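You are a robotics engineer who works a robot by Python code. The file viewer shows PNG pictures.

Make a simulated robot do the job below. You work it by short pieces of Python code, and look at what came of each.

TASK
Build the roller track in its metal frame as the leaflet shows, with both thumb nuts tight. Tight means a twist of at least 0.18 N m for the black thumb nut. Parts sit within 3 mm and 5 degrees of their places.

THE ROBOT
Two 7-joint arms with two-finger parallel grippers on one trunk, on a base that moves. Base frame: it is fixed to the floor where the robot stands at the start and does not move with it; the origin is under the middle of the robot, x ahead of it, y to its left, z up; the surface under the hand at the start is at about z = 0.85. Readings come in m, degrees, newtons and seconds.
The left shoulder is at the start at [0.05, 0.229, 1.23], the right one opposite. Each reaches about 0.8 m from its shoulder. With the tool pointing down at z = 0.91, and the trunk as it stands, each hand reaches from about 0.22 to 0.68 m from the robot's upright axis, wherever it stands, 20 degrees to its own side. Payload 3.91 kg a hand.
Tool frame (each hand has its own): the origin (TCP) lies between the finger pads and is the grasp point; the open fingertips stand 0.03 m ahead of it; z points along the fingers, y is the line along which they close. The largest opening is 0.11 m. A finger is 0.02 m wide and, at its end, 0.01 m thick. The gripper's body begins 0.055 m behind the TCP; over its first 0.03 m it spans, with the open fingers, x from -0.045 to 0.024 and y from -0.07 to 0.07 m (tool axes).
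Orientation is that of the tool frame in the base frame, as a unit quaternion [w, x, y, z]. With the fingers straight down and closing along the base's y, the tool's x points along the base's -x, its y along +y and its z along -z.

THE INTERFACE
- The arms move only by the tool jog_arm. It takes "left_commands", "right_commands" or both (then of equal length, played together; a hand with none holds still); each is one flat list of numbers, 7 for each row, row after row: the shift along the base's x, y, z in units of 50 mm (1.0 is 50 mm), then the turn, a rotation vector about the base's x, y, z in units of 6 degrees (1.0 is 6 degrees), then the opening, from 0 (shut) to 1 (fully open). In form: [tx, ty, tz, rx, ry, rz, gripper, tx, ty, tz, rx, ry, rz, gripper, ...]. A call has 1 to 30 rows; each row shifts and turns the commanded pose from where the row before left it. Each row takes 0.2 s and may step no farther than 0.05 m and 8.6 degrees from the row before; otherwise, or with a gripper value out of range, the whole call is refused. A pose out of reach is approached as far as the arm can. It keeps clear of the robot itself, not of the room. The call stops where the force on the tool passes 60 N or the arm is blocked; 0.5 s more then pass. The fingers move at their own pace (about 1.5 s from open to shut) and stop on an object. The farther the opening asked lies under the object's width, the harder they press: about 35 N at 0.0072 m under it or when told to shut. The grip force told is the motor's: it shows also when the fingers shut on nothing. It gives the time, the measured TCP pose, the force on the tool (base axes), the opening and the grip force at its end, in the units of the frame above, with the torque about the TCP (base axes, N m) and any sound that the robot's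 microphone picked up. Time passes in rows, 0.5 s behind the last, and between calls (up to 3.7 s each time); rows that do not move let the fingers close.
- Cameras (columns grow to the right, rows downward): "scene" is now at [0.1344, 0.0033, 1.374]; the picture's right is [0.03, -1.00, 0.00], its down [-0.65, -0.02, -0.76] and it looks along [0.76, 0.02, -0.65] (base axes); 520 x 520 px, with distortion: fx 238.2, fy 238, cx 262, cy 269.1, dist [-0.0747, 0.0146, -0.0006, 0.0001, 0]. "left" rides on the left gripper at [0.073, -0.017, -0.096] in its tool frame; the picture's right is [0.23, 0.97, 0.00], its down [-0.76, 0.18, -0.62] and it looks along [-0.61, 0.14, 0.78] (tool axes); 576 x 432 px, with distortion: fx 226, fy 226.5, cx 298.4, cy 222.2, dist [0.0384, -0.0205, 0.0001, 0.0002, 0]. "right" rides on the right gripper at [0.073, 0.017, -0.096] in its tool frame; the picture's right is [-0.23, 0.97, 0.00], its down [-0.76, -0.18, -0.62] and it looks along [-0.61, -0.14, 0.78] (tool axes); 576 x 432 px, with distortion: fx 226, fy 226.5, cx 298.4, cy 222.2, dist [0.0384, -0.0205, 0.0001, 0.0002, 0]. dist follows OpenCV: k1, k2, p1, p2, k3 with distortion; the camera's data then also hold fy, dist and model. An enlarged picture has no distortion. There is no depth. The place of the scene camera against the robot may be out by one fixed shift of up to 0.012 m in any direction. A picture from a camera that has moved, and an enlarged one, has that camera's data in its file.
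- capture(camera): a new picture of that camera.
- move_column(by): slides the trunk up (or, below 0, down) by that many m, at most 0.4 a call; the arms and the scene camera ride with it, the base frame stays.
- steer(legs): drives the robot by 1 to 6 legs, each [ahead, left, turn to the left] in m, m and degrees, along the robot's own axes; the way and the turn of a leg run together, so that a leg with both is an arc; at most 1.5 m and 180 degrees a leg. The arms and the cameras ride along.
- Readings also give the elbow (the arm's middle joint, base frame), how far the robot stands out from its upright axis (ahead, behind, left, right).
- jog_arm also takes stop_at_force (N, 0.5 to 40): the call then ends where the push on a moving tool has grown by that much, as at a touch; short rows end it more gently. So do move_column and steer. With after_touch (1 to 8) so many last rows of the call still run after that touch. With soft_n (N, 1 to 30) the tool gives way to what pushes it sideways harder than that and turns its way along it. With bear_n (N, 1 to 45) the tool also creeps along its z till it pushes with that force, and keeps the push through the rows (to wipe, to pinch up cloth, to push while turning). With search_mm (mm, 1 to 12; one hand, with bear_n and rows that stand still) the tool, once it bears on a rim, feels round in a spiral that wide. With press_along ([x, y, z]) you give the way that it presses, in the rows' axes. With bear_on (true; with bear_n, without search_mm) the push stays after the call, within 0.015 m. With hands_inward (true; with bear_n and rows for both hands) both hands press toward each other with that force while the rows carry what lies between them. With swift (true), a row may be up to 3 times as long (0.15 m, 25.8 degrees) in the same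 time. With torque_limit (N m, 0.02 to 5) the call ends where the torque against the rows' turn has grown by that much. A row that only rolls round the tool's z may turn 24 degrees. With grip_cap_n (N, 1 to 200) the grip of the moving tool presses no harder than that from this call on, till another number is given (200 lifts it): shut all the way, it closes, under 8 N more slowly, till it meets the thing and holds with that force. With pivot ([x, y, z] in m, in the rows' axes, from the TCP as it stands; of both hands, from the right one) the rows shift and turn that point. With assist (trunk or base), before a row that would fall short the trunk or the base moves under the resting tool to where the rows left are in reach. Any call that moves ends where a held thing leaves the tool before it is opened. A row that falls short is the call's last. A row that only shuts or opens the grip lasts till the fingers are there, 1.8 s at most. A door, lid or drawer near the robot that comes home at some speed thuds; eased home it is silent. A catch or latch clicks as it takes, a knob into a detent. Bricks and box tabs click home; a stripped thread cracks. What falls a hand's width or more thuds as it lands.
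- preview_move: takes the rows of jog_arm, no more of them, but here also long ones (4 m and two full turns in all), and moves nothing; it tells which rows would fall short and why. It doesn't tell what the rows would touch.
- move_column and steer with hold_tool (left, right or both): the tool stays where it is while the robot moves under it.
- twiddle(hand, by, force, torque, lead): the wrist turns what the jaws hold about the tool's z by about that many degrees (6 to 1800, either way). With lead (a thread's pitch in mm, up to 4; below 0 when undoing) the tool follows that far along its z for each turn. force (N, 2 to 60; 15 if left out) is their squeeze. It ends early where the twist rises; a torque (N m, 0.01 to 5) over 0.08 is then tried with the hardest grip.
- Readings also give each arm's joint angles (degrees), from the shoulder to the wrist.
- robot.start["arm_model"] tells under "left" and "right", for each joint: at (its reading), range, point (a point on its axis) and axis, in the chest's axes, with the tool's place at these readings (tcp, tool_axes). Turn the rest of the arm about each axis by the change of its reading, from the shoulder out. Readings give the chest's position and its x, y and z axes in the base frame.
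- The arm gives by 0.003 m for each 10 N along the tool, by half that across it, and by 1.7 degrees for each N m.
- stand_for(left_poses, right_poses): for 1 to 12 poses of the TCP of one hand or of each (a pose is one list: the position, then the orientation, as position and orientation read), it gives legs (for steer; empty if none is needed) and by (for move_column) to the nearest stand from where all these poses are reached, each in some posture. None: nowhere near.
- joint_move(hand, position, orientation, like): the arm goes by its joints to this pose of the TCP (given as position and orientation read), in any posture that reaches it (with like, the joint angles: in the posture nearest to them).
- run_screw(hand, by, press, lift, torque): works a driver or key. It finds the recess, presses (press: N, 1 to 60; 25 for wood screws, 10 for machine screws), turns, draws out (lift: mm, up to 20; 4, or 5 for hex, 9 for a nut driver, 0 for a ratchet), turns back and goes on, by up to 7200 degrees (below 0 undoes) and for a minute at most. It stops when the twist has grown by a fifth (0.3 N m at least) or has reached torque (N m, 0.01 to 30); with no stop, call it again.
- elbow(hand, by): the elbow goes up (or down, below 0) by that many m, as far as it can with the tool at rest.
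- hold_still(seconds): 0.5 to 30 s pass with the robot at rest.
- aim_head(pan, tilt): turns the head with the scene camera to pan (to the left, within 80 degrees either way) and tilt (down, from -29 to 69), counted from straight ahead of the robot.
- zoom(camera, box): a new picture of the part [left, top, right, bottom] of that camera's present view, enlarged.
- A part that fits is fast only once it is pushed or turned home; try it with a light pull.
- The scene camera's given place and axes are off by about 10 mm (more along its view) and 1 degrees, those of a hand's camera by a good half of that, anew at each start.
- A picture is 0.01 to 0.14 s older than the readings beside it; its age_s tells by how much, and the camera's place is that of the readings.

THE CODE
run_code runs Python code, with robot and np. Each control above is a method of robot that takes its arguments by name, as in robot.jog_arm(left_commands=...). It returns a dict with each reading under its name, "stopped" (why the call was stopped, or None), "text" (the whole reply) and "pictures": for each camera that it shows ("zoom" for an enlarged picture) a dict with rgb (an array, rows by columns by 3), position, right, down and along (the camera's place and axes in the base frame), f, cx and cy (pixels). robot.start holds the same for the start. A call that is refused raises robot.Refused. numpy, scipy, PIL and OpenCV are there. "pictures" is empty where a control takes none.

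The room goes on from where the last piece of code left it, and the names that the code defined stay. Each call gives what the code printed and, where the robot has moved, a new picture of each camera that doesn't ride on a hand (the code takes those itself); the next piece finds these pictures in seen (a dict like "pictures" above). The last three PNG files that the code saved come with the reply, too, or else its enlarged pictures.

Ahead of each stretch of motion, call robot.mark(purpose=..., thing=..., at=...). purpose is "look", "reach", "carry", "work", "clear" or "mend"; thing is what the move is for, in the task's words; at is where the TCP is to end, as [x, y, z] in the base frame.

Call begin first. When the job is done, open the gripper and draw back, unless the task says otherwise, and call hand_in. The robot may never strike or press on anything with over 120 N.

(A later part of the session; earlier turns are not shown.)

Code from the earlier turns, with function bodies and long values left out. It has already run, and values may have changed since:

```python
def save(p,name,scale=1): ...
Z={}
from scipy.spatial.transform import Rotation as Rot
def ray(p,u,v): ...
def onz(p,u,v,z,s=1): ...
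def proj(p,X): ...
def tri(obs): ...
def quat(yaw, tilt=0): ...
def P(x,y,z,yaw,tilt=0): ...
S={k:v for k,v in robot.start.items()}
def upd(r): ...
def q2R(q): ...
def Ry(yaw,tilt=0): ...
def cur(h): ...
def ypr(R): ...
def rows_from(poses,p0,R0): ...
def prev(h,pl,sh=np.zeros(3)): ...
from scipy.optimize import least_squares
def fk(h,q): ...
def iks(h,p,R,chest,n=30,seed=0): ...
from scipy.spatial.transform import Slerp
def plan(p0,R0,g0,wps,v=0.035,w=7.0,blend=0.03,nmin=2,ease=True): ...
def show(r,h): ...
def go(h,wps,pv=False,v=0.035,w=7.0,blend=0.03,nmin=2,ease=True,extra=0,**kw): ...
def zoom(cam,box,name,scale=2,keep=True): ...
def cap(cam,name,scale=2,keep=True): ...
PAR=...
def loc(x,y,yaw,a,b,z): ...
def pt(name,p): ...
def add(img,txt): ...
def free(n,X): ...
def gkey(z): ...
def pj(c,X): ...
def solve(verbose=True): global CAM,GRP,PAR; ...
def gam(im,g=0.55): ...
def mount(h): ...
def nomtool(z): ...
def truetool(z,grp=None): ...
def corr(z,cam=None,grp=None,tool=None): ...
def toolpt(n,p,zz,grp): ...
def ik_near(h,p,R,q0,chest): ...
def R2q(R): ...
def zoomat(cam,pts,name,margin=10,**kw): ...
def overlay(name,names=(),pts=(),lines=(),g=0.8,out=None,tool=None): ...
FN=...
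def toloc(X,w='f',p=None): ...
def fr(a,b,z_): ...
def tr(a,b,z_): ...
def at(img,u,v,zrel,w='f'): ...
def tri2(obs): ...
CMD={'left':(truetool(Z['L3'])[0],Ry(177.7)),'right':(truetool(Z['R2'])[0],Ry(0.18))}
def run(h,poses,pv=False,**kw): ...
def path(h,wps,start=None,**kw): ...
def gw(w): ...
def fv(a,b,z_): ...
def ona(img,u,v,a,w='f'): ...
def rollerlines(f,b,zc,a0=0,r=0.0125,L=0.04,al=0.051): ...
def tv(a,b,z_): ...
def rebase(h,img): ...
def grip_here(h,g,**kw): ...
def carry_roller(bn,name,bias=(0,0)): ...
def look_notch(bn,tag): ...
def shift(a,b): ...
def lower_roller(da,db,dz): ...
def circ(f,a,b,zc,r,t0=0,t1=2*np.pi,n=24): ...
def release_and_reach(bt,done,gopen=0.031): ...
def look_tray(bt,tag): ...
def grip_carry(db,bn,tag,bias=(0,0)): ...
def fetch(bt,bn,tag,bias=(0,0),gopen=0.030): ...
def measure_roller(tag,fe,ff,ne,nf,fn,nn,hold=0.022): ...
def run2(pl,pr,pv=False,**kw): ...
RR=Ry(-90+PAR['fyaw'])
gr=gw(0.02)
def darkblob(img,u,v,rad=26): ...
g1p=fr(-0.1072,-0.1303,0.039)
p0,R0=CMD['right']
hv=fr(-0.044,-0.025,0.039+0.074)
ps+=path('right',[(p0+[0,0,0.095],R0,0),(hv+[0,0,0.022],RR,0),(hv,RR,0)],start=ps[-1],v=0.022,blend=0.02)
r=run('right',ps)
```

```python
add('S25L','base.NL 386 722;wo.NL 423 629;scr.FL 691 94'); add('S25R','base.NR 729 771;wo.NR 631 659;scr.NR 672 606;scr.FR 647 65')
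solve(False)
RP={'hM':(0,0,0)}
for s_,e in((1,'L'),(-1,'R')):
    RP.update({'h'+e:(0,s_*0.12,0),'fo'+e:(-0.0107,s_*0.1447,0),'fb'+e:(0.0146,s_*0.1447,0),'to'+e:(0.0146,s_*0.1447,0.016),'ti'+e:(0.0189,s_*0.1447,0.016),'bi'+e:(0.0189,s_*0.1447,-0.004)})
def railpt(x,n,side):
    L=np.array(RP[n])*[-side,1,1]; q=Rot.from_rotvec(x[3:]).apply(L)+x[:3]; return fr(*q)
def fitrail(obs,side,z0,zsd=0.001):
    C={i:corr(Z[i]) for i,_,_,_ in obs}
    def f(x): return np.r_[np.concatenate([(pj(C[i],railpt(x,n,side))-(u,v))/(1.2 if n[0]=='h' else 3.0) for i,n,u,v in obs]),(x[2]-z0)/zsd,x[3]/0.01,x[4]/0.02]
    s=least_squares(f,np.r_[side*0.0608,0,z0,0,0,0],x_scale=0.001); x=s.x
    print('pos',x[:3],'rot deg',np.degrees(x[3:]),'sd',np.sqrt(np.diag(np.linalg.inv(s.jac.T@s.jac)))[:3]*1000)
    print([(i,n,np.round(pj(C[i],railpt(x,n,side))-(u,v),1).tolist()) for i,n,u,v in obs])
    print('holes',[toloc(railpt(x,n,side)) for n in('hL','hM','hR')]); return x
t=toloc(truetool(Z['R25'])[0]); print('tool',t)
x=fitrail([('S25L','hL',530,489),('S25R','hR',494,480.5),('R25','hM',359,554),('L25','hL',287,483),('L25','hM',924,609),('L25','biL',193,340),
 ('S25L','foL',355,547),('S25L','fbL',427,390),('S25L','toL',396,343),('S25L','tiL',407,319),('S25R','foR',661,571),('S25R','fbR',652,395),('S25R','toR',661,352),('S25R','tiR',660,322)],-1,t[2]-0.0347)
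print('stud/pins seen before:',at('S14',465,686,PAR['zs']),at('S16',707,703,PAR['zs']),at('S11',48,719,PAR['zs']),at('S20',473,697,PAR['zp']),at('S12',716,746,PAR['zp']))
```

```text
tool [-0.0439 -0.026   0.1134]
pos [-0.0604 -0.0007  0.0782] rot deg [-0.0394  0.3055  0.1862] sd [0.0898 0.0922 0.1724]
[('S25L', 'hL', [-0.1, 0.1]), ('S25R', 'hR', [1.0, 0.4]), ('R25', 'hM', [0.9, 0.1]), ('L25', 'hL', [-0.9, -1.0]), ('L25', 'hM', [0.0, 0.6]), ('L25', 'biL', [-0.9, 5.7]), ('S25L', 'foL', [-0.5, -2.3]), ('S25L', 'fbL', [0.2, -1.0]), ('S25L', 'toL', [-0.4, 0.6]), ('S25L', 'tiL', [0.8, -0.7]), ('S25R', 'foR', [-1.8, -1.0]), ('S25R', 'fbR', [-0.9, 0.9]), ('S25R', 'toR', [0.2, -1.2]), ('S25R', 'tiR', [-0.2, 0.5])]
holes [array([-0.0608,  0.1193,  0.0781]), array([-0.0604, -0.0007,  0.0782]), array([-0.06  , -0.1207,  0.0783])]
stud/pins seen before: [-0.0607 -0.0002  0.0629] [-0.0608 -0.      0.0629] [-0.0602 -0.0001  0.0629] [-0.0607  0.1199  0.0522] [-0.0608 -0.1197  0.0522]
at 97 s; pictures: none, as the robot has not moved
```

```python
def lower_rail(da,db,dyaw,dz,F=6,step=0.003):
    p0,R0=CMD['right']; R1=Rot.from_euler('z',dyaw,degrees=True)*R0
    n=max(2,int(np.ceil((dz-0.002)/step)))
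    ps=[(p0+fv(da,db,-0.002),R1,0)]+[(p0+fv(da,db,-d),R1,0) for d in np.linspace(0.002,dz,n+1)[1:]]
    r=run('right',ps,stop_at_force=F); print('tool loc',toloc(cur('right')[0])); 
    if r['stopped']: CMD['right']=(CMD['right'][0],R1)
    return r
def look_rail(tag,side):
    zoom('right',[160,0,480,240] if side<0 else [100,0,420,240],'R'+tag); overlay('R'+tag,FN)
    for e,s_ in(('L',1),('R',-1)):
        zoomat('scene',[fr(side*a,s_*b,0.06) for a in(0.08,0.03) for b in(0.09,0.16)],'S'+tag+e,margin=1); overlay('S'+tag+e,FN)
    print('tool',toloc(nomtool(Z['R'+tag])[0]))
r=lower_rail(-0.0004+0.00008,0.0007,-0.19,0.0315); look_rail('26',-1)
```

```text
right t 100.5 p [ 0.552  -0.0049  0.9339] ypr [-92.75  -0.08  -0.08] F [-0.3, 1.0, 0.3] T [-0.01, 0.01, 0.03] w 0.0039 gf 34.8 q [73.2, 4.0, -93.7, 99.0, -107.2, 87.9, 8.7] stopped stopped in row 11 (right hand): the force on the tool changed by as much as was asked; the commanded pose now lies on the row's line, as far along as the tool got
   > right joints allow a turn about the tool's z of: [180.0, -180.0]
   > stopped in row 11 (right hand): the force on the tool changed by as much as was asked; the commanded pose now lies on the row's line, as far along as the tool got
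   meas-cmd mm [-0.8 -1.   2.2] deg [-0.08  0.08 -0.24] chest z 1.2321
tool loc [-0.0451 -0.0253  0.0836]
stud.N 353 590; notch.N3 408 292; notch.N4 474 540; notch.N5 522 719; notch.N6 557 854; notch.F3 966 133; notch.F4 939 432; notch.F5 920 640; notch.F6 906 794; 
base.NL 385 721; base.FL 698 3; wo.NL 423 628; ws.NL 473 514; wi.NL 499 455; wi.FL 683 33; pin.NL 573 554; scr.NL 483 581; scr.FL 691 94; notch.N1 641 482; notch.N2 867 502; notch.F1 807 60; notch.F2 1006 75; 
base.NR 728 770; wo.NR 628 657; ws.NR 624 530; wi.NR 622 464; pin.NR 478 551; scr.NR 671 605; scr.FR 646 64; notch.N5 56 431; notch.N6 299 452; 
tool [-0.0452 -0.025   0.0837]
at 100 s; pictures: scene, R26.png, S26L.png, S26R.png
```

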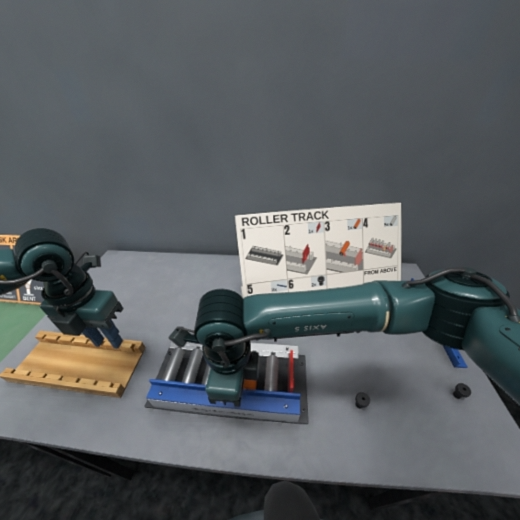

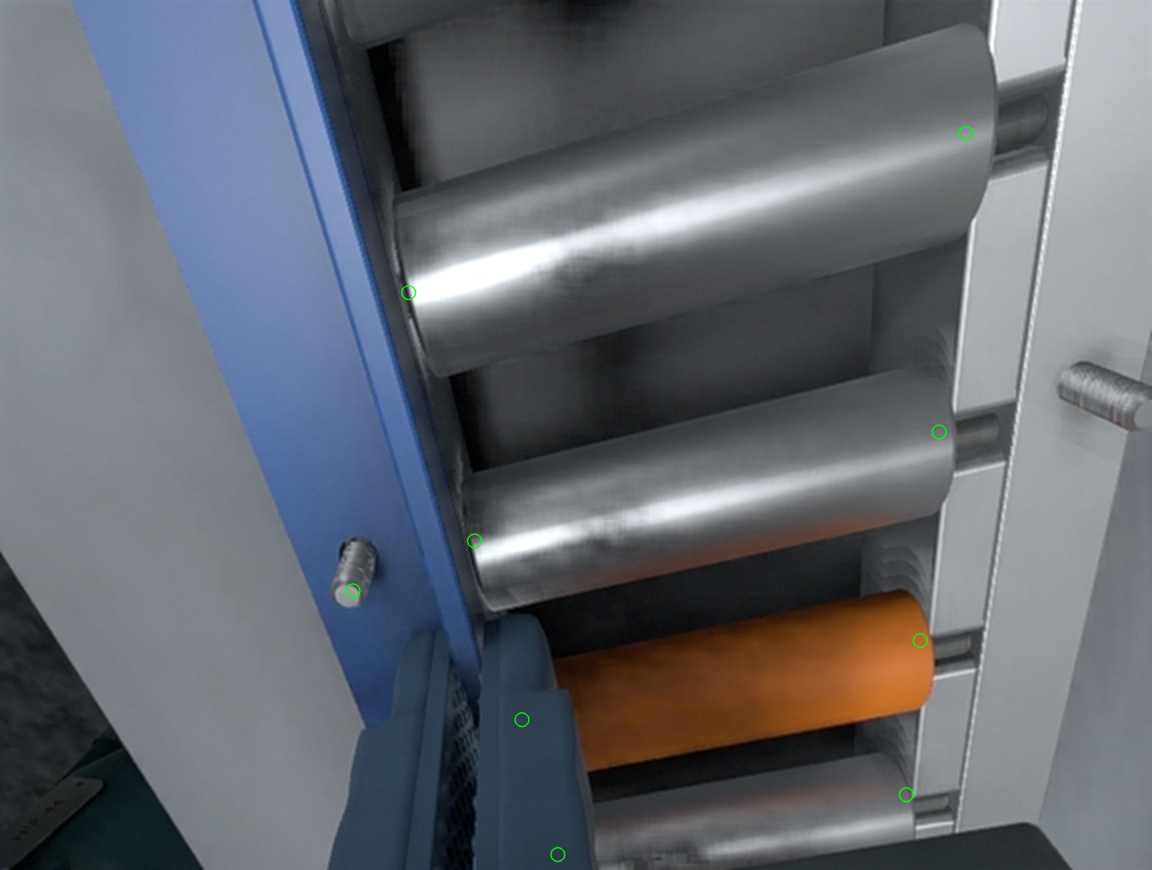

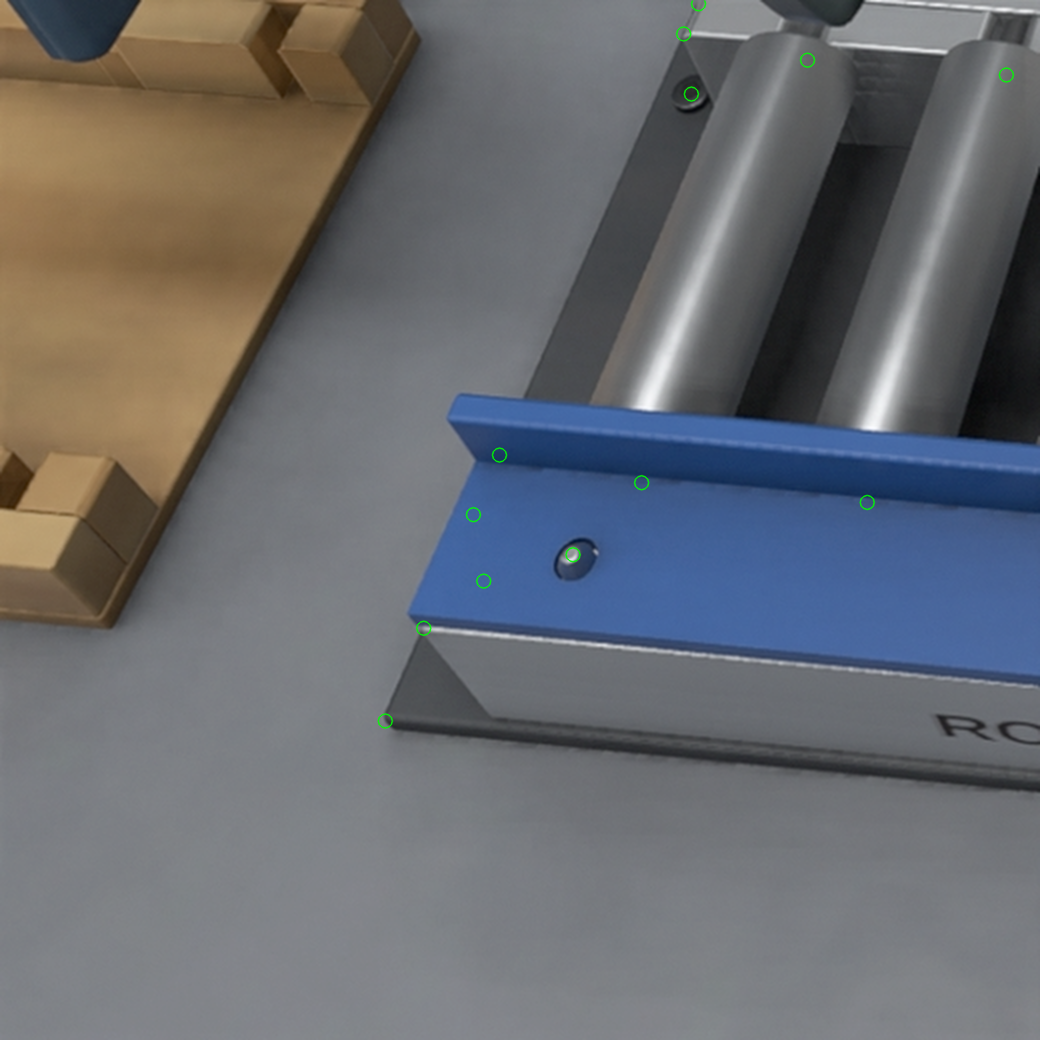

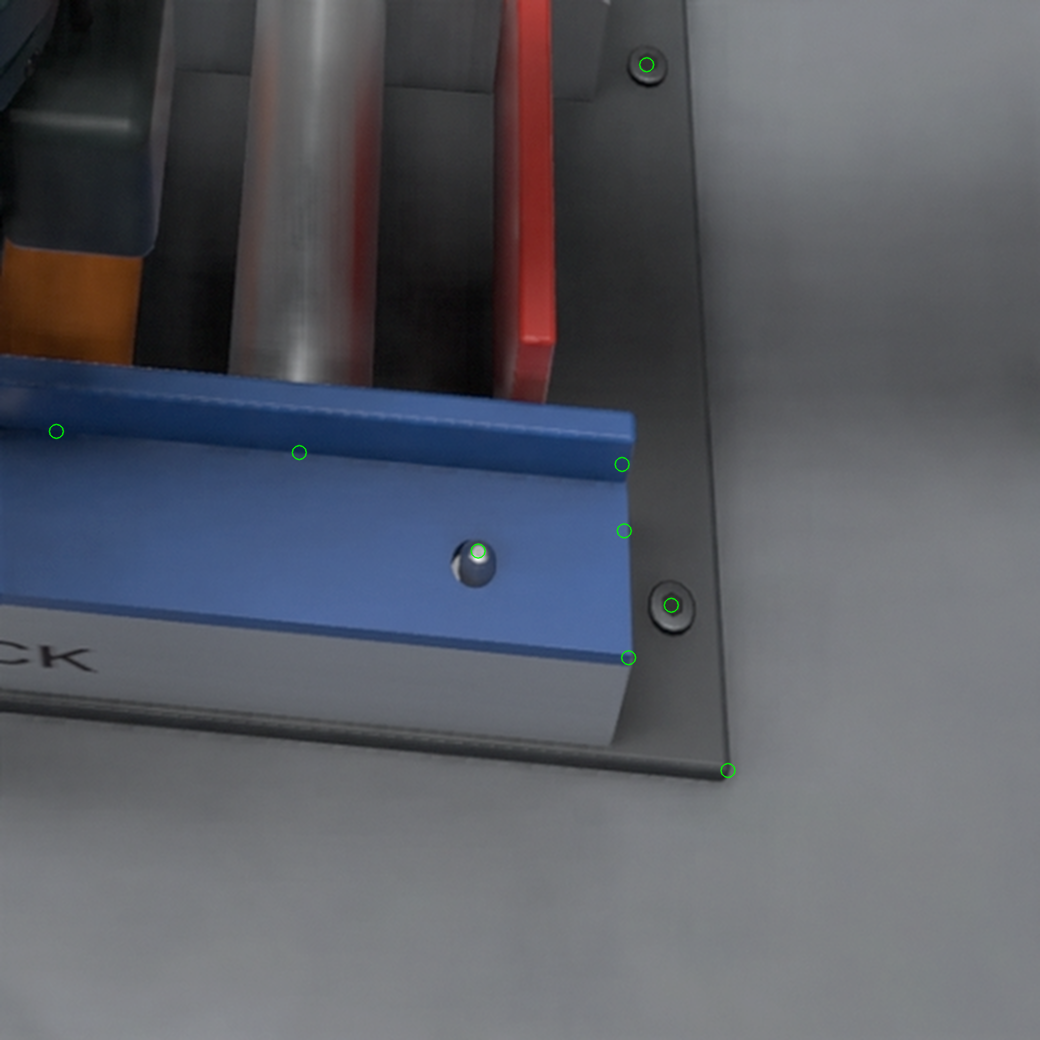

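```python
Z['leaf']=dict(Z['leaf']); Z['leaf'].update(cam='scene',s=2)
LTR,e1=tri2([('leaf',985,80),('S23c',802,406)]); LTL,e2=tri2([('leaf',50,146),('S23c',471,430)])
LBL,LBR=pt('leafL',PAR),pt('leafR',PAR); print(toloc(LTR),e1,toloc(LTL),e2,toloc(LBL),toloc(LBR))
from scipy.spatial import cKDTree
LEAF=np.array([(LBL*(1-s_)+LBR*s_)*(1-t_)+(LTL*(1-s_)+LTR*s_)*t_ for s_ in np.linspace(0,1,90) for t_ in np.linspace(0,1,60)]); LK=cKDTree(LEAF)
def boxpts(x0,x1,y0,y1,z0,z1,n=7): return np.array([(x,y,z_) for x in np.linspace(x0,x1,n) for y in np.linspace(y0,y1,n) for z_ in np.linspace(z0,z1,n)])
HAND=np.vstack([boxpts(-0.05,0.028,-0.078,0.078,-0.125,-0.055),boxpts(0.05,0.10,-0.01,0.045,-0.135,-0.075),boxpts(-0.05,0.05,-0.05,0.05,-0.25,-0.125),boxpts(-0.01,0.01,-0.035,0.035,-0.055,0.03)])
RAIL2=np.array([(x,y,z_) for x in np.linspace(-0.12,0.17,30) for y in(-0.002,0.028) for z_ in(0.019,0.039)])
def clear(ps,pts):
    d=[]
    for (p,R,g),(p2,R2,_) in zip(ps[:-1],ps[1:]):
        for t_ in(0,.33,.66,1): d.append(LK.query((p+(p2-p)*t_)+Slerp([0,1],Rot.concatenate([R,R2]))(t_).apply(pts))[0].min())
    return min(d),int(np.argmin(d)/4)
y2=PAR['fyaw']-0.3; R2_=Ry(-180+y2); g2p=fr(0.1817,-0.5155,0.039)
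CMD['right']=(nomtool(Z['R26'])[0]+fv(0.0005,0,0),Ry(-92.52)); p0,R0=CMD['right']
ps=[(p0,R0,gw(0.016))]+path('right',[(p0+[0,0,0.02],R0,gr)],start=(p0,R0,gw(0.016)),v=0.012,ease=False)
ps+=path('right',[(p0+[0,0,0.065],R0,gr),(fr(-0.01,-0.36,0.145),Ry(-135),gr),(fr(0.12,-0.51,0.115),Ry(-178),gr),(g2p+[0,0,0.055],R2_,gr),(g2p+[0,0,0.028],R2_,gr)],start=ps[-1],v=0.042,w=7.5,blend=0.035)
print(len(ps),clear(ps,HAND)); run('right',ps,pv=True); ps_to2=ps
hv2=fr(0.044,-0.025,0.039+0.074)
def carry2(p0,R0):
    ps=path('right',[(p0+[0,0,0.012],R0,0)],start=(p0,R0,0),v=0.008,ease=False)
    ps+=path('right',[(p0+[0,0,0.06],R0,0),(fr(0.05,-0.505,0.12),Ry(-170),0),(fr(0.015,-0.40,0.135),Ry(-132),0),(fr(0.03,-0.25,0.138),Ry(-100),0),(hv2+[0,0,0.025],RR,0),(hv2,RR,0)],start=ps[-1],v=0.036,w=7.0,blend=0.025)
    return ps
pc=carry2(g2p,R2_); print(len(pc),clear(pc,HAND),clear(pc,RAIL2))
```

```text
[ 0.3569 -0.395   0.264 ] [0.3, 0.3] [0.2621 0.0119 0.2612] [0.3, 0.3] [ 0.1107 -0.026   0.0028] [ 0.2132 -0.4332  0.0036]
23 (np.float64(0.06046850881849095), 21)
23 rows every row is in reach
27 (np.float64(0.05149127519830815), 0) (np.float64(0.044128572109040407), 7)
at 100 s; pictures: scene
```

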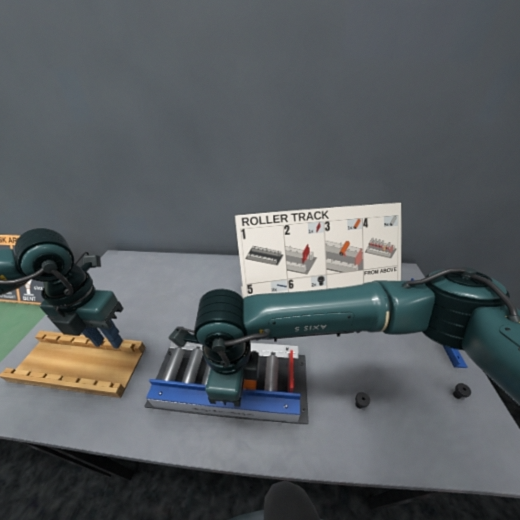

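```python
robot.mark(purpose="clear",thing="near rail",at=[float(x) for x in ps_to2[2][0]])
robot.mark(purpose="reach",thing="far rail",at=[float(x) for x in g2p])
r=run('right',ps_to2)
zoom('right',[140,0,460,240],'R27'); overlay('R27',['r2hN','r2hM','r2hF','nut2','leafR'])
zoomat('scene',[fr(a,b,0.04) for a in(-0.075,0.075) for b in(-0.15,0.15)],'S27',margin=3)
print(toloc(nomtool(Z['R27'])[0]))
```

```text
right t 105.7 p [ 0.7576 -0.5029  0.9161] ypr [177.59   0.     0.23] F [-0.4, -0.3, -0.1] T [0.0, -0.01, 0.02] w 0.0203 gf 0.1 q [69.8, 51.6, -79.9, 61.8, -98.4, 79.0, 12.5] stopped None
   > right joints allow a turn about the tool's z of: [160.0, -180.0]
   meas-cmd mm [-1.   1.1 -1.2] deg [-0.23  0.01  0.24] chest z 1.2334
r2hM 615 458; leafR 146 538; 
[ 0.1805 -0.5139  0.0658]
at 106 s; pictures: scene, R27.png, S27.png
```

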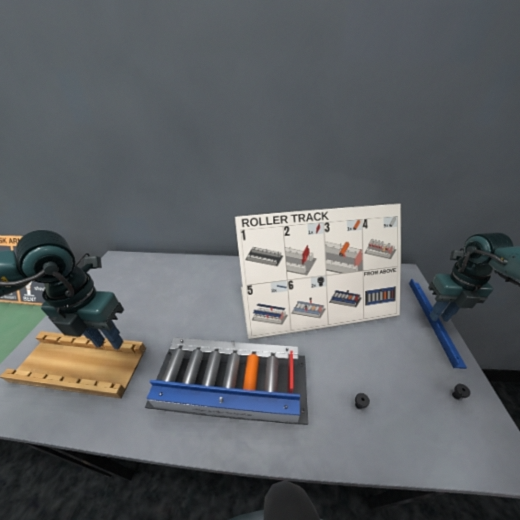

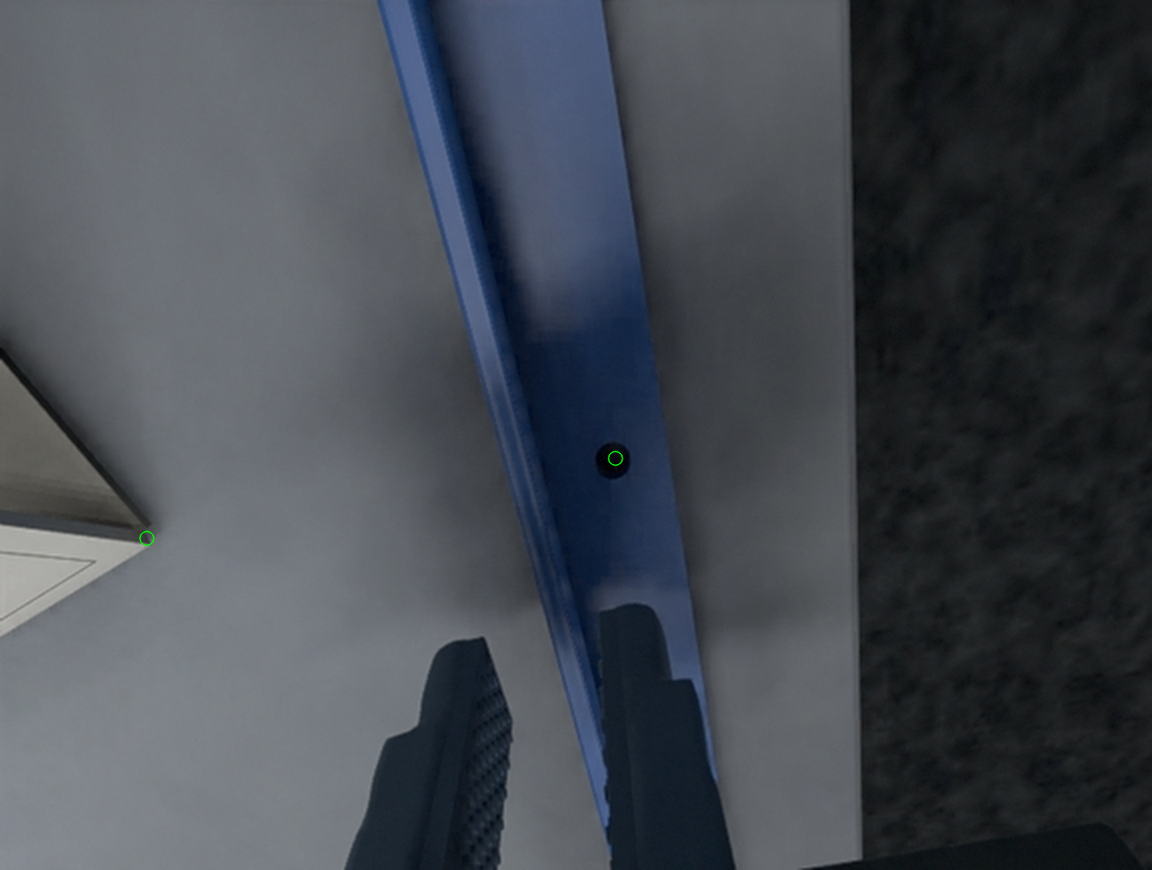

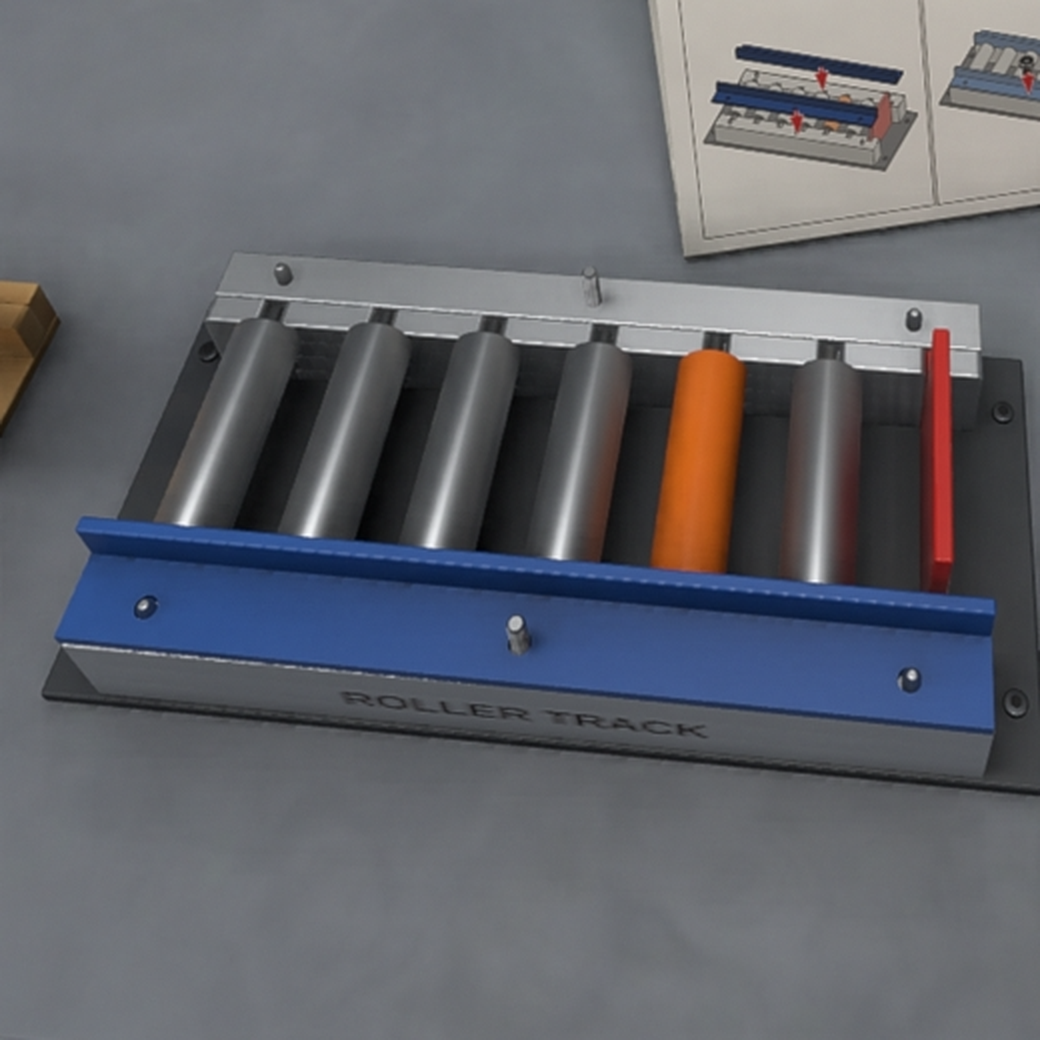

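```python
hM=at('R27',613,461,0.004); e0=at('R27',603,2,0.004); e1=at('R27',704,690,0.004); f0=at('R27',381,2,0.02); f1=at('R27',607,845,0.02)
print(hM,e0,e1,np.degrees(np.arctan2(e0[1]-e1[1],e0[0]-e1[0])),np.degrees(np.arctan2(f0[1]-f1[1],f0[0]-f1[0])))
yw=np.mean([np.degrees(np.arctan2(e0[1]-e1[1],e0[0]-e1[0])),np.degrees(np.arctan2(f0[1]-f1[1],f0[0]-f1[0]))])
assert abs(yw)<1.5 and np.hypot(hM[0]-0.2067,hM[1]+0.5324)<0.003
t,Rn=nomtool(Z['R27']); CMD['right']=(t,Ry(ypr(Rn)[0]))
R2_=Ry(180+PAR['fyaw']+yw); g2p=fr(hM[0]-0.025,hM[1]+0.0168,0.039)
ps=[(g2p+[0,0,d],R2_,gr) for d in(0.021,0.012,0.004,0)]
r=run('right',ps)
zoom('right',[140,0,460,240],'R28',keep=False); o=darkblob('R28',*pj(corr(Z['R28']),fr(*hM)),rad=30); print(o)
tt=toloc(nomtool(Z['R28'])[0]); print('tool',tt)
assert abs(tt[1]-hM[1]-0.0168)<0.003 and abs(tt[2]-0.039)<0.002
r=grip_here('right',0); assert not r['stopped'] and 0.002<S['right_gripper_width']<0.006
pc=carry2(*CMD['right']); run('right',pc,pv=True)
robot.mark(purpose="carry",thing="far rail",at=[float(x) for x in fr(0.044,-0.025,0.0826)])
r=run('right',pc)
look_rail('29',1)
```

```text
[ 0.2061 -0.5318  0.004 ] [ 0.2706 -0.5433  0.004 ] [ 0.1496 -0.5425  0.004 ] -0.3906914332916092 -0.4577433021355554
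right t 106.8 p [ 0.7588 -0.5026  0.8909] ypr [177.14   0.     0.11] F [0.1, -0.6, -0.7] T [0.0, -0.01, 0.0] w 0.0203 gf 0.0 q [67.6, 50.0, -80.2, 58.7, -98.6, 76.3, 11.6] stopped None
   > right joints allow a turn about the tool's z of: [160.0, -180.0]
   meas-cmd mm [0.8 0.9 1.6] deg [-0.11  0.   -0.09] chest z 1.2334
(607.6481113433838, 507.56636810302734, (39.441673278808594, 43.67619705200195))
tool [ 0.1822 -0.5146  0.0408]
right t 107.6 p [ 0.7588 -0.5026  0.8909] ypr [177.14   0.01   0.23] F [0.7, 0.4, 0.0] T [0.0, -0.01, 0.01] w 0.004 gf 34.8 q [67.6, 50.0, -80.2, 58.7, -98.6, 76.2, 11.6] stopped None
   > right joints allow a turn about the tool's z of: [160.0, -180.0]
   meas-cmd mm [0.8 0.9 1.6] deg [-0.23  0.01 -0.09] chest z 1.2334
26 rows every row is in reach
right t 113.2 p [ 0.6407 -0.0088  0.9665] ypr [-92.43   0.08   0.08] F [0.8, 0.2, -0.9] T [0.0, -0.02, 0.03] w 0.004 gf 34.7 q [76.6, 3.5, -87.7, 84.0, -103.5, 90.0, -7.0] stopped None
   > right joints allow a turn about the tool's z of: [190.0, -160.0]
   meas-cmd mm [-0.4 -0.5  3.2] deg [ 0.08 -0.08 -0.1 ] chest z 1.2321
base.FR 875 865; scr.FR 810 864; stud.N 202 613; stud.F 761 479; notch.N2 96 129; notch.N3 236 383; notch.N4 339 571; notch.N5 418 715; notch.N6 481 829; notch.F3 625 273; notch.F4 681 489; notch.F5 723 652; notch.F6 756 779; 
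base.FL 458 571; wo.FL 498 475; ws.FL 462 556; wi.FL 442 603; pin.FL 587 504; scr.FL 450 666; notch.F1 572 630; notch.F2 781 646; notch.F3 992 662; 
base.FR 694 590; wo.FR 611 479; ws.FR 614 568; wi.FR 616 619; pin.FR 485 494; scr.FR 658 689; notch.F5 98 600; notch.F6 320 616; 
tool [ 0.0428 -0.0253  0.1163]
at 113 s; pictures: scene, R29.png, S29L.png, S29R.png
```

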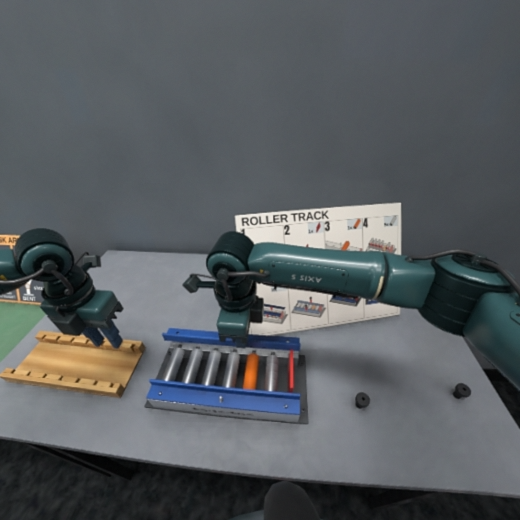

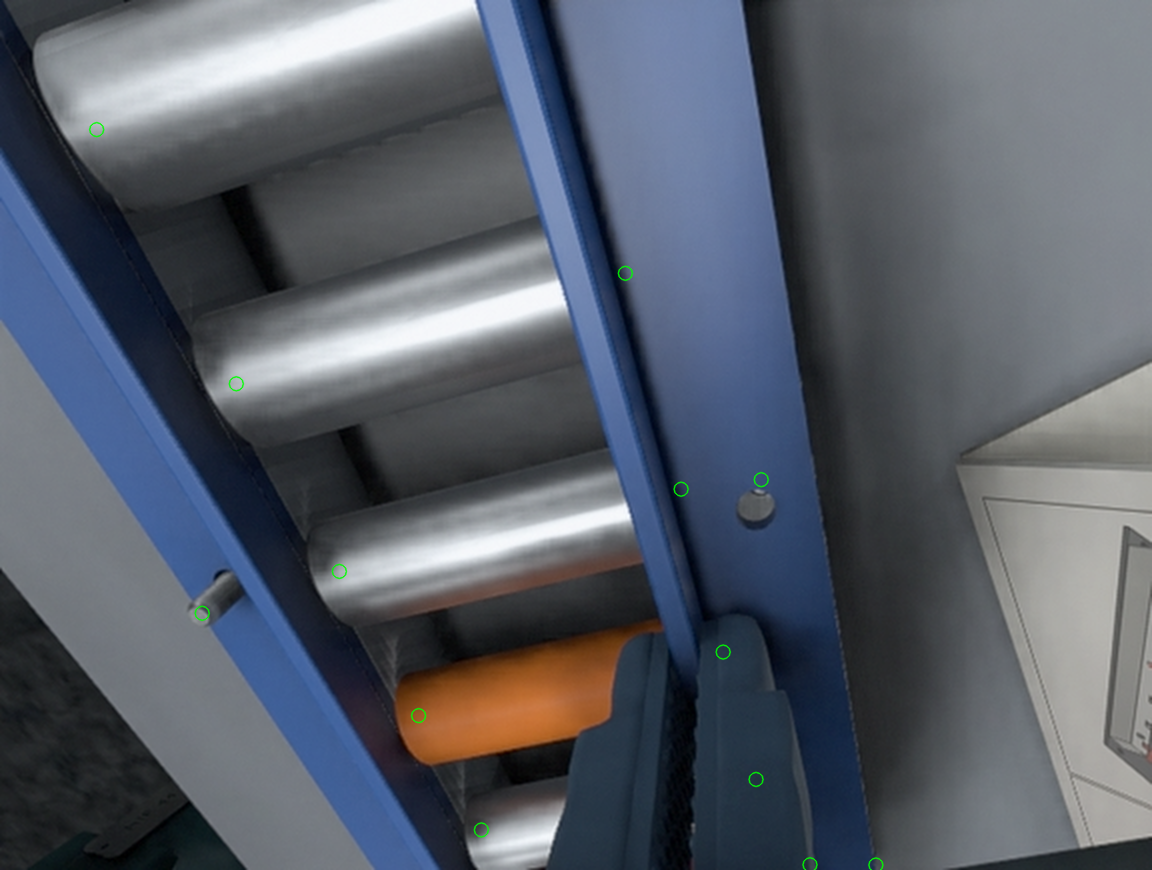

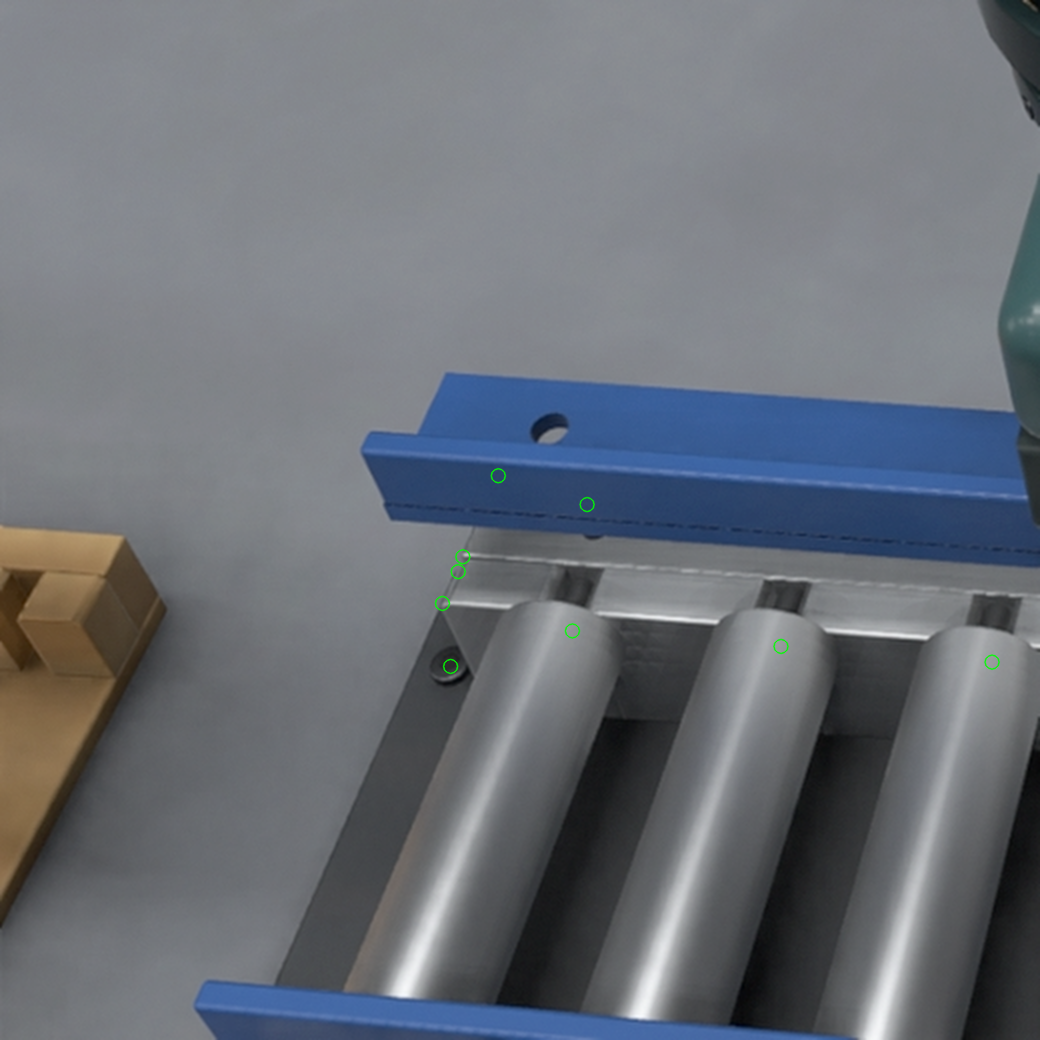

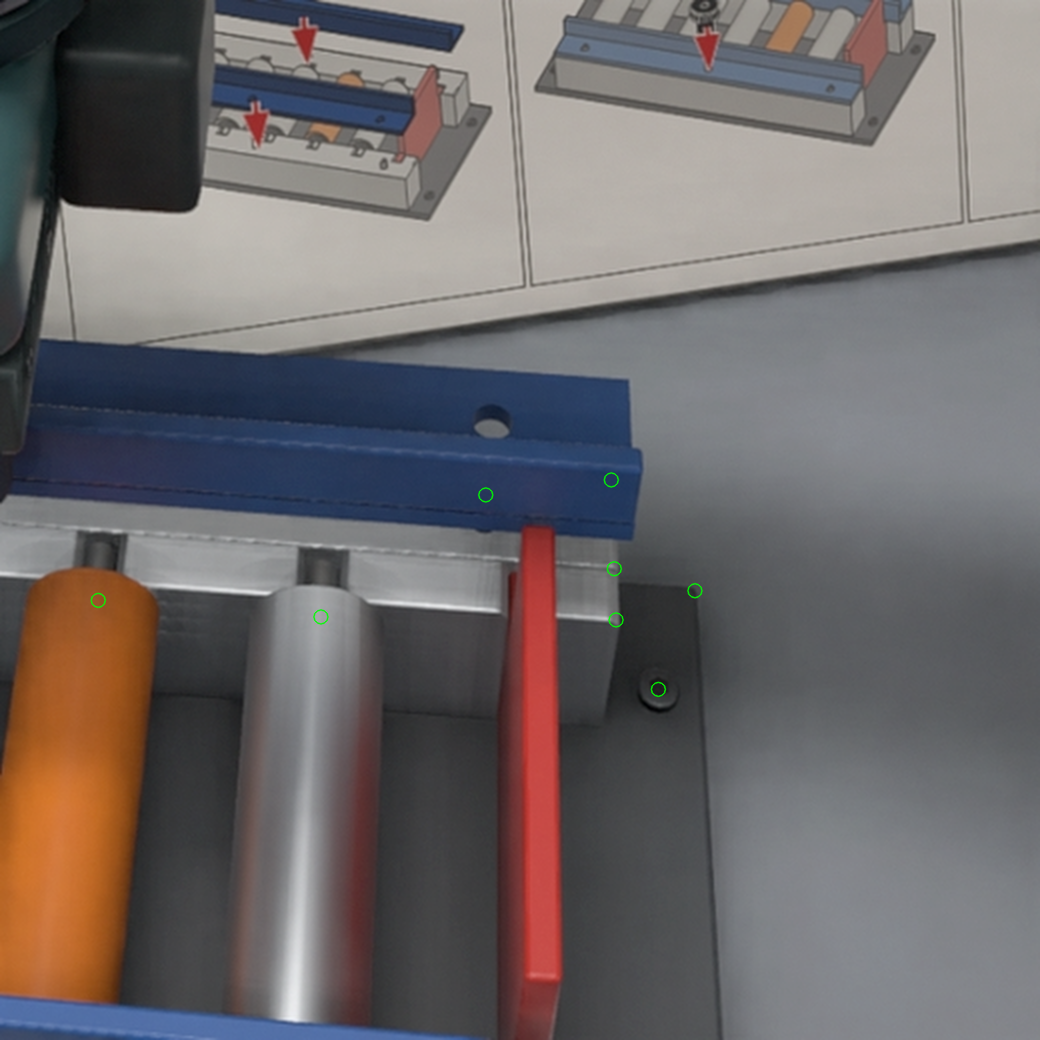

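```python
zoomat('left',[fr(a,b,z_) for a in(0.075,0.03) for b in(0.02,0.17) for z_ in(0.0,0.09)],'L29',margin=3); overlay('L29',FN)
zoomat('right',[fr(0.0608+a,b,0.07) for a in(-0.02,0.02) for b in(-0.02,0.02)],'R29b',margin=3); overlay('R29b',FN)
```

```text
base.NL 173 753; base.FL 427 183; wo.NL 265 847; wo.FL 605 249; ws.NL 295 794; ws.FL 541 362; wi.NL 313 762; wi.FL 509 418; pin.NL 375 857; pin.FL 710 362; scr.NL 232 700; scr.FL 411 322; notch.N1 393 767; notch.N2 535 800; notch.N3 669 831; notch.N4 797 861; notch.F1 602 441; notch.F2 775 493; notch.F3 937 542; notch.F4 1089 588; 
stud.F 596 439; notch.F4 359 467;
at 113 s; pictures: L29.png, R29b.png
```

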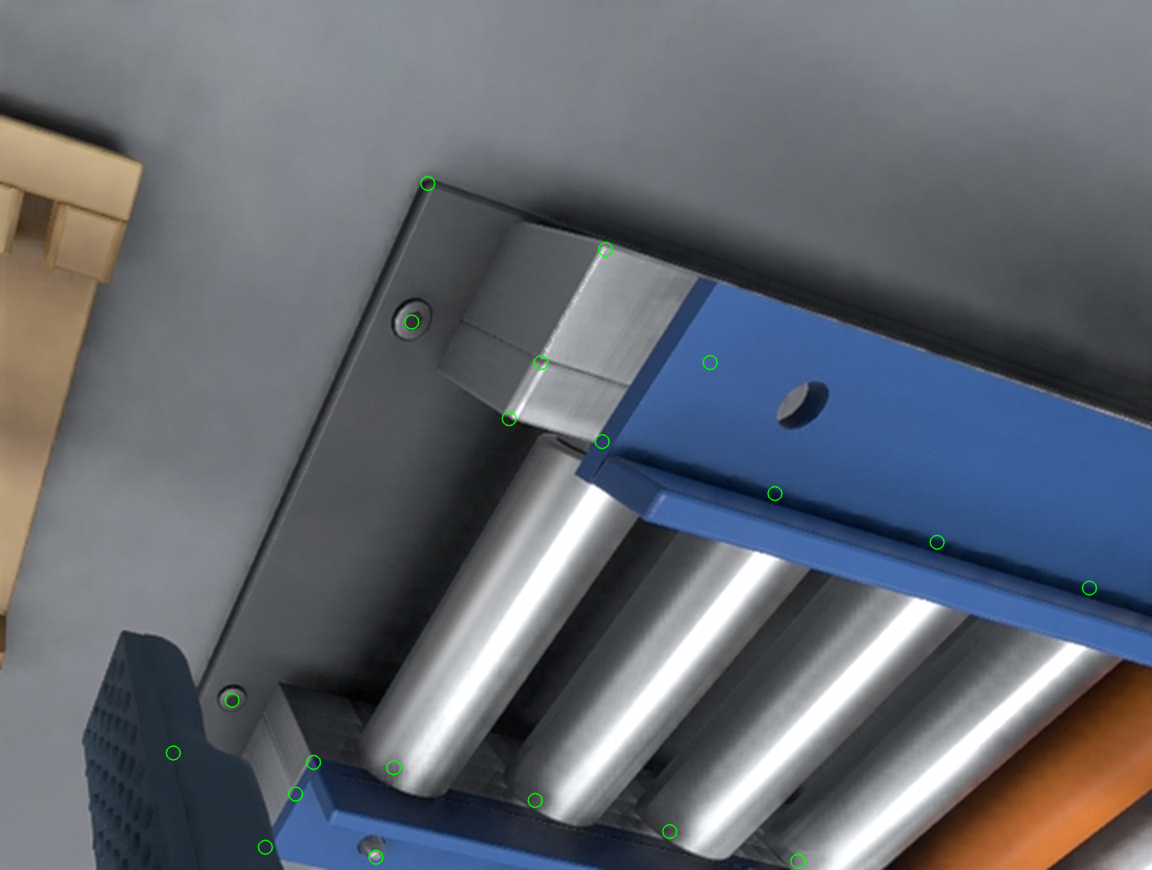

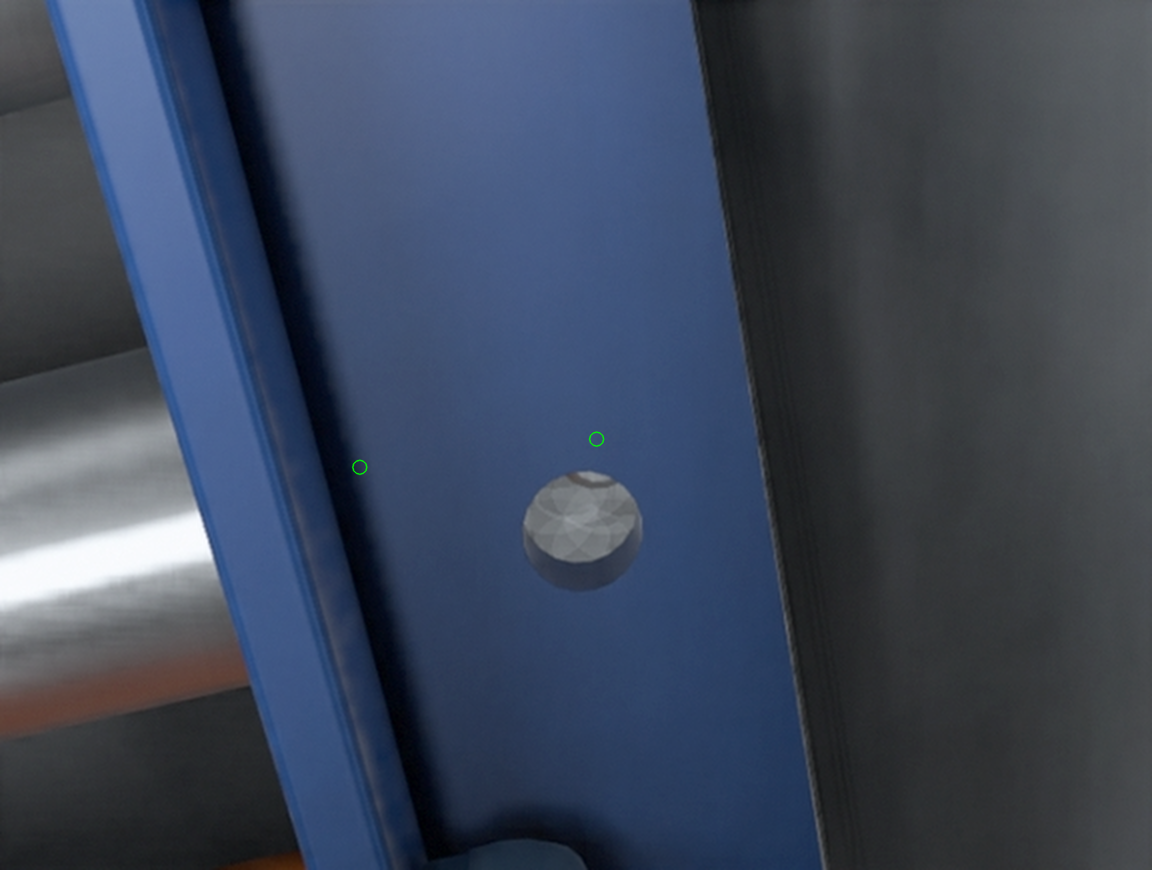

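```python
add('L29','base.FL 428 182;wo.FL 606 248;ws.FL 541 361;wi.FL 509 417;scr.FL 412 319;scr.NL 232 698;pin.NL 376 856')
add('S29L','wi.FL 442 603;ws.FL 462 556;scr.FL 450 666'); add('S29R','scr.FR 658 689;wi.FR 618 620')
add('R29','stud.N 201 616'); add('R29b','stud.F 592 442')
solve(False); t=toloc(truetool(Z['R29'])[0]); print('tool',t)
x=fitrail([('S29L','hL',550,429),('S29R','hR',492,421),('R29b','hM',583,530.5),('L29','hL',803,405),('L29','foL',718,280),('L29','biL',576,473),('L29','tiL',645,520),
 ('S29L','foL',447,373),('S29L','tiL',361,450),('S29L','toL',371,433),('S29L','biL',391,519),('S29R','foR',629,380),('S29R','toR',641,450),('S29R','tiR',643,470),('S29R','biR',633,539)],1,t[2]-0.0366)
```

```text
tool [ 0.0431 -0.0251  0.1162]
pos [0.0596 0.0002 0.0788] rot deg [ 0.0003  0.627  -0.1256] sd [0.0655 0.0782 0.1864]
[('S29L', 'hL', [0.7, -1.1]), ('S29R', 'hR', [2.7, -0.8]), ('R29b', 'hM', [-1.1, -1.5]), ('L29', 'hL', [0.7, 0.0]), ('L29', 'foL', [0.8, 3.5]), ('L29', 'biL', [2.5, 2.2]), ('L29', 'tiL', [-2.8, -3.0]), ('S29L', 'foL', [1.0, 0.2]), ('S29L', 'tiL', [0.2, 2.5]), ('S29L', 'toL', [0.0, -0.3]), ('S29L', 'biL', [0.2, -2.7]), ('S29R', 'foR', [1.0, -0.6]), ('S29R', 'toR', [2.4, -0.6]), ('S29R', 'tiR', [1.3, 1.3]), ('S29R', 'biR', [0.7, -2.8])]
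holes [array([0.0599, 0.1202, 0.0788]), array([0.0596, 0.0002, 0.0788]), array([ 0.0593, -0.1198,  0.0788])]
at 113 s; pictures: none, as the robot has not moved
```

```python
r=lower_rail(0.0015,-0.0004,0.22,0.0318); look_rail('30',1)
```

```text
right t 114.9 p [ 0.6432 -0.0091  0.9554] ypr [-92.43   0.17   0.16] F [0.5, -0.4, 1.0] T [0.02, -0.01, 0.0] w 0.004 gf 35.0 q [75.9, 3.6, -88.4, 83.0, -104.2, 88.9, -8.0] stopped stopped in row 6 (right hand): the force on the tool changed by as much as was asked; the commanded pose now lies on the row's line, as far along as the tool got
   > right joints allow a turn about the tool's z of: [190.0, -160.0]
   > stopped in row 6 (right hand): the force on the tool changed by as much as was asked; the commanded pose now lies on the row's line, as far along as the tool got
   meas-cmd mm [ 0.6 -0.4 23.9] deg [ 0.16 -0.16 -0.32] chest z 1.2321
tool loc [ 0.0462 -0.0257  0.1052]
stud.N 153 640; stud.F 738 502; notch.N2 31 134; notch.N3 188 400; notch.N4 302 594; notch.N5 389 741; notch.N6 457 857; notch.F3 594 285; notch.F4 657 509; notch.F5 704 676; notch.F6 740 805; 
base.FL 458 571; wo.FL 498 475; ws.FL 462 556; wi.FL 442 603; pin.FL 587 504; scr.FL 450 666; notch.F1 572 630; notch.F2 781 646; notch.F3 992 662; 
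base.FR 695 590; wo.FR 611 480; ws.FR 614 568; wi.FR 616 620; pin.FR 486 495; scr.FR 658 689; notch.F5 98 600; notch.F6 321 616; 
tool [ 0.0474 -0.0258  0.1053]
at 115 s; pictures: scene, R30.png, S30L.png, S30R.png
```

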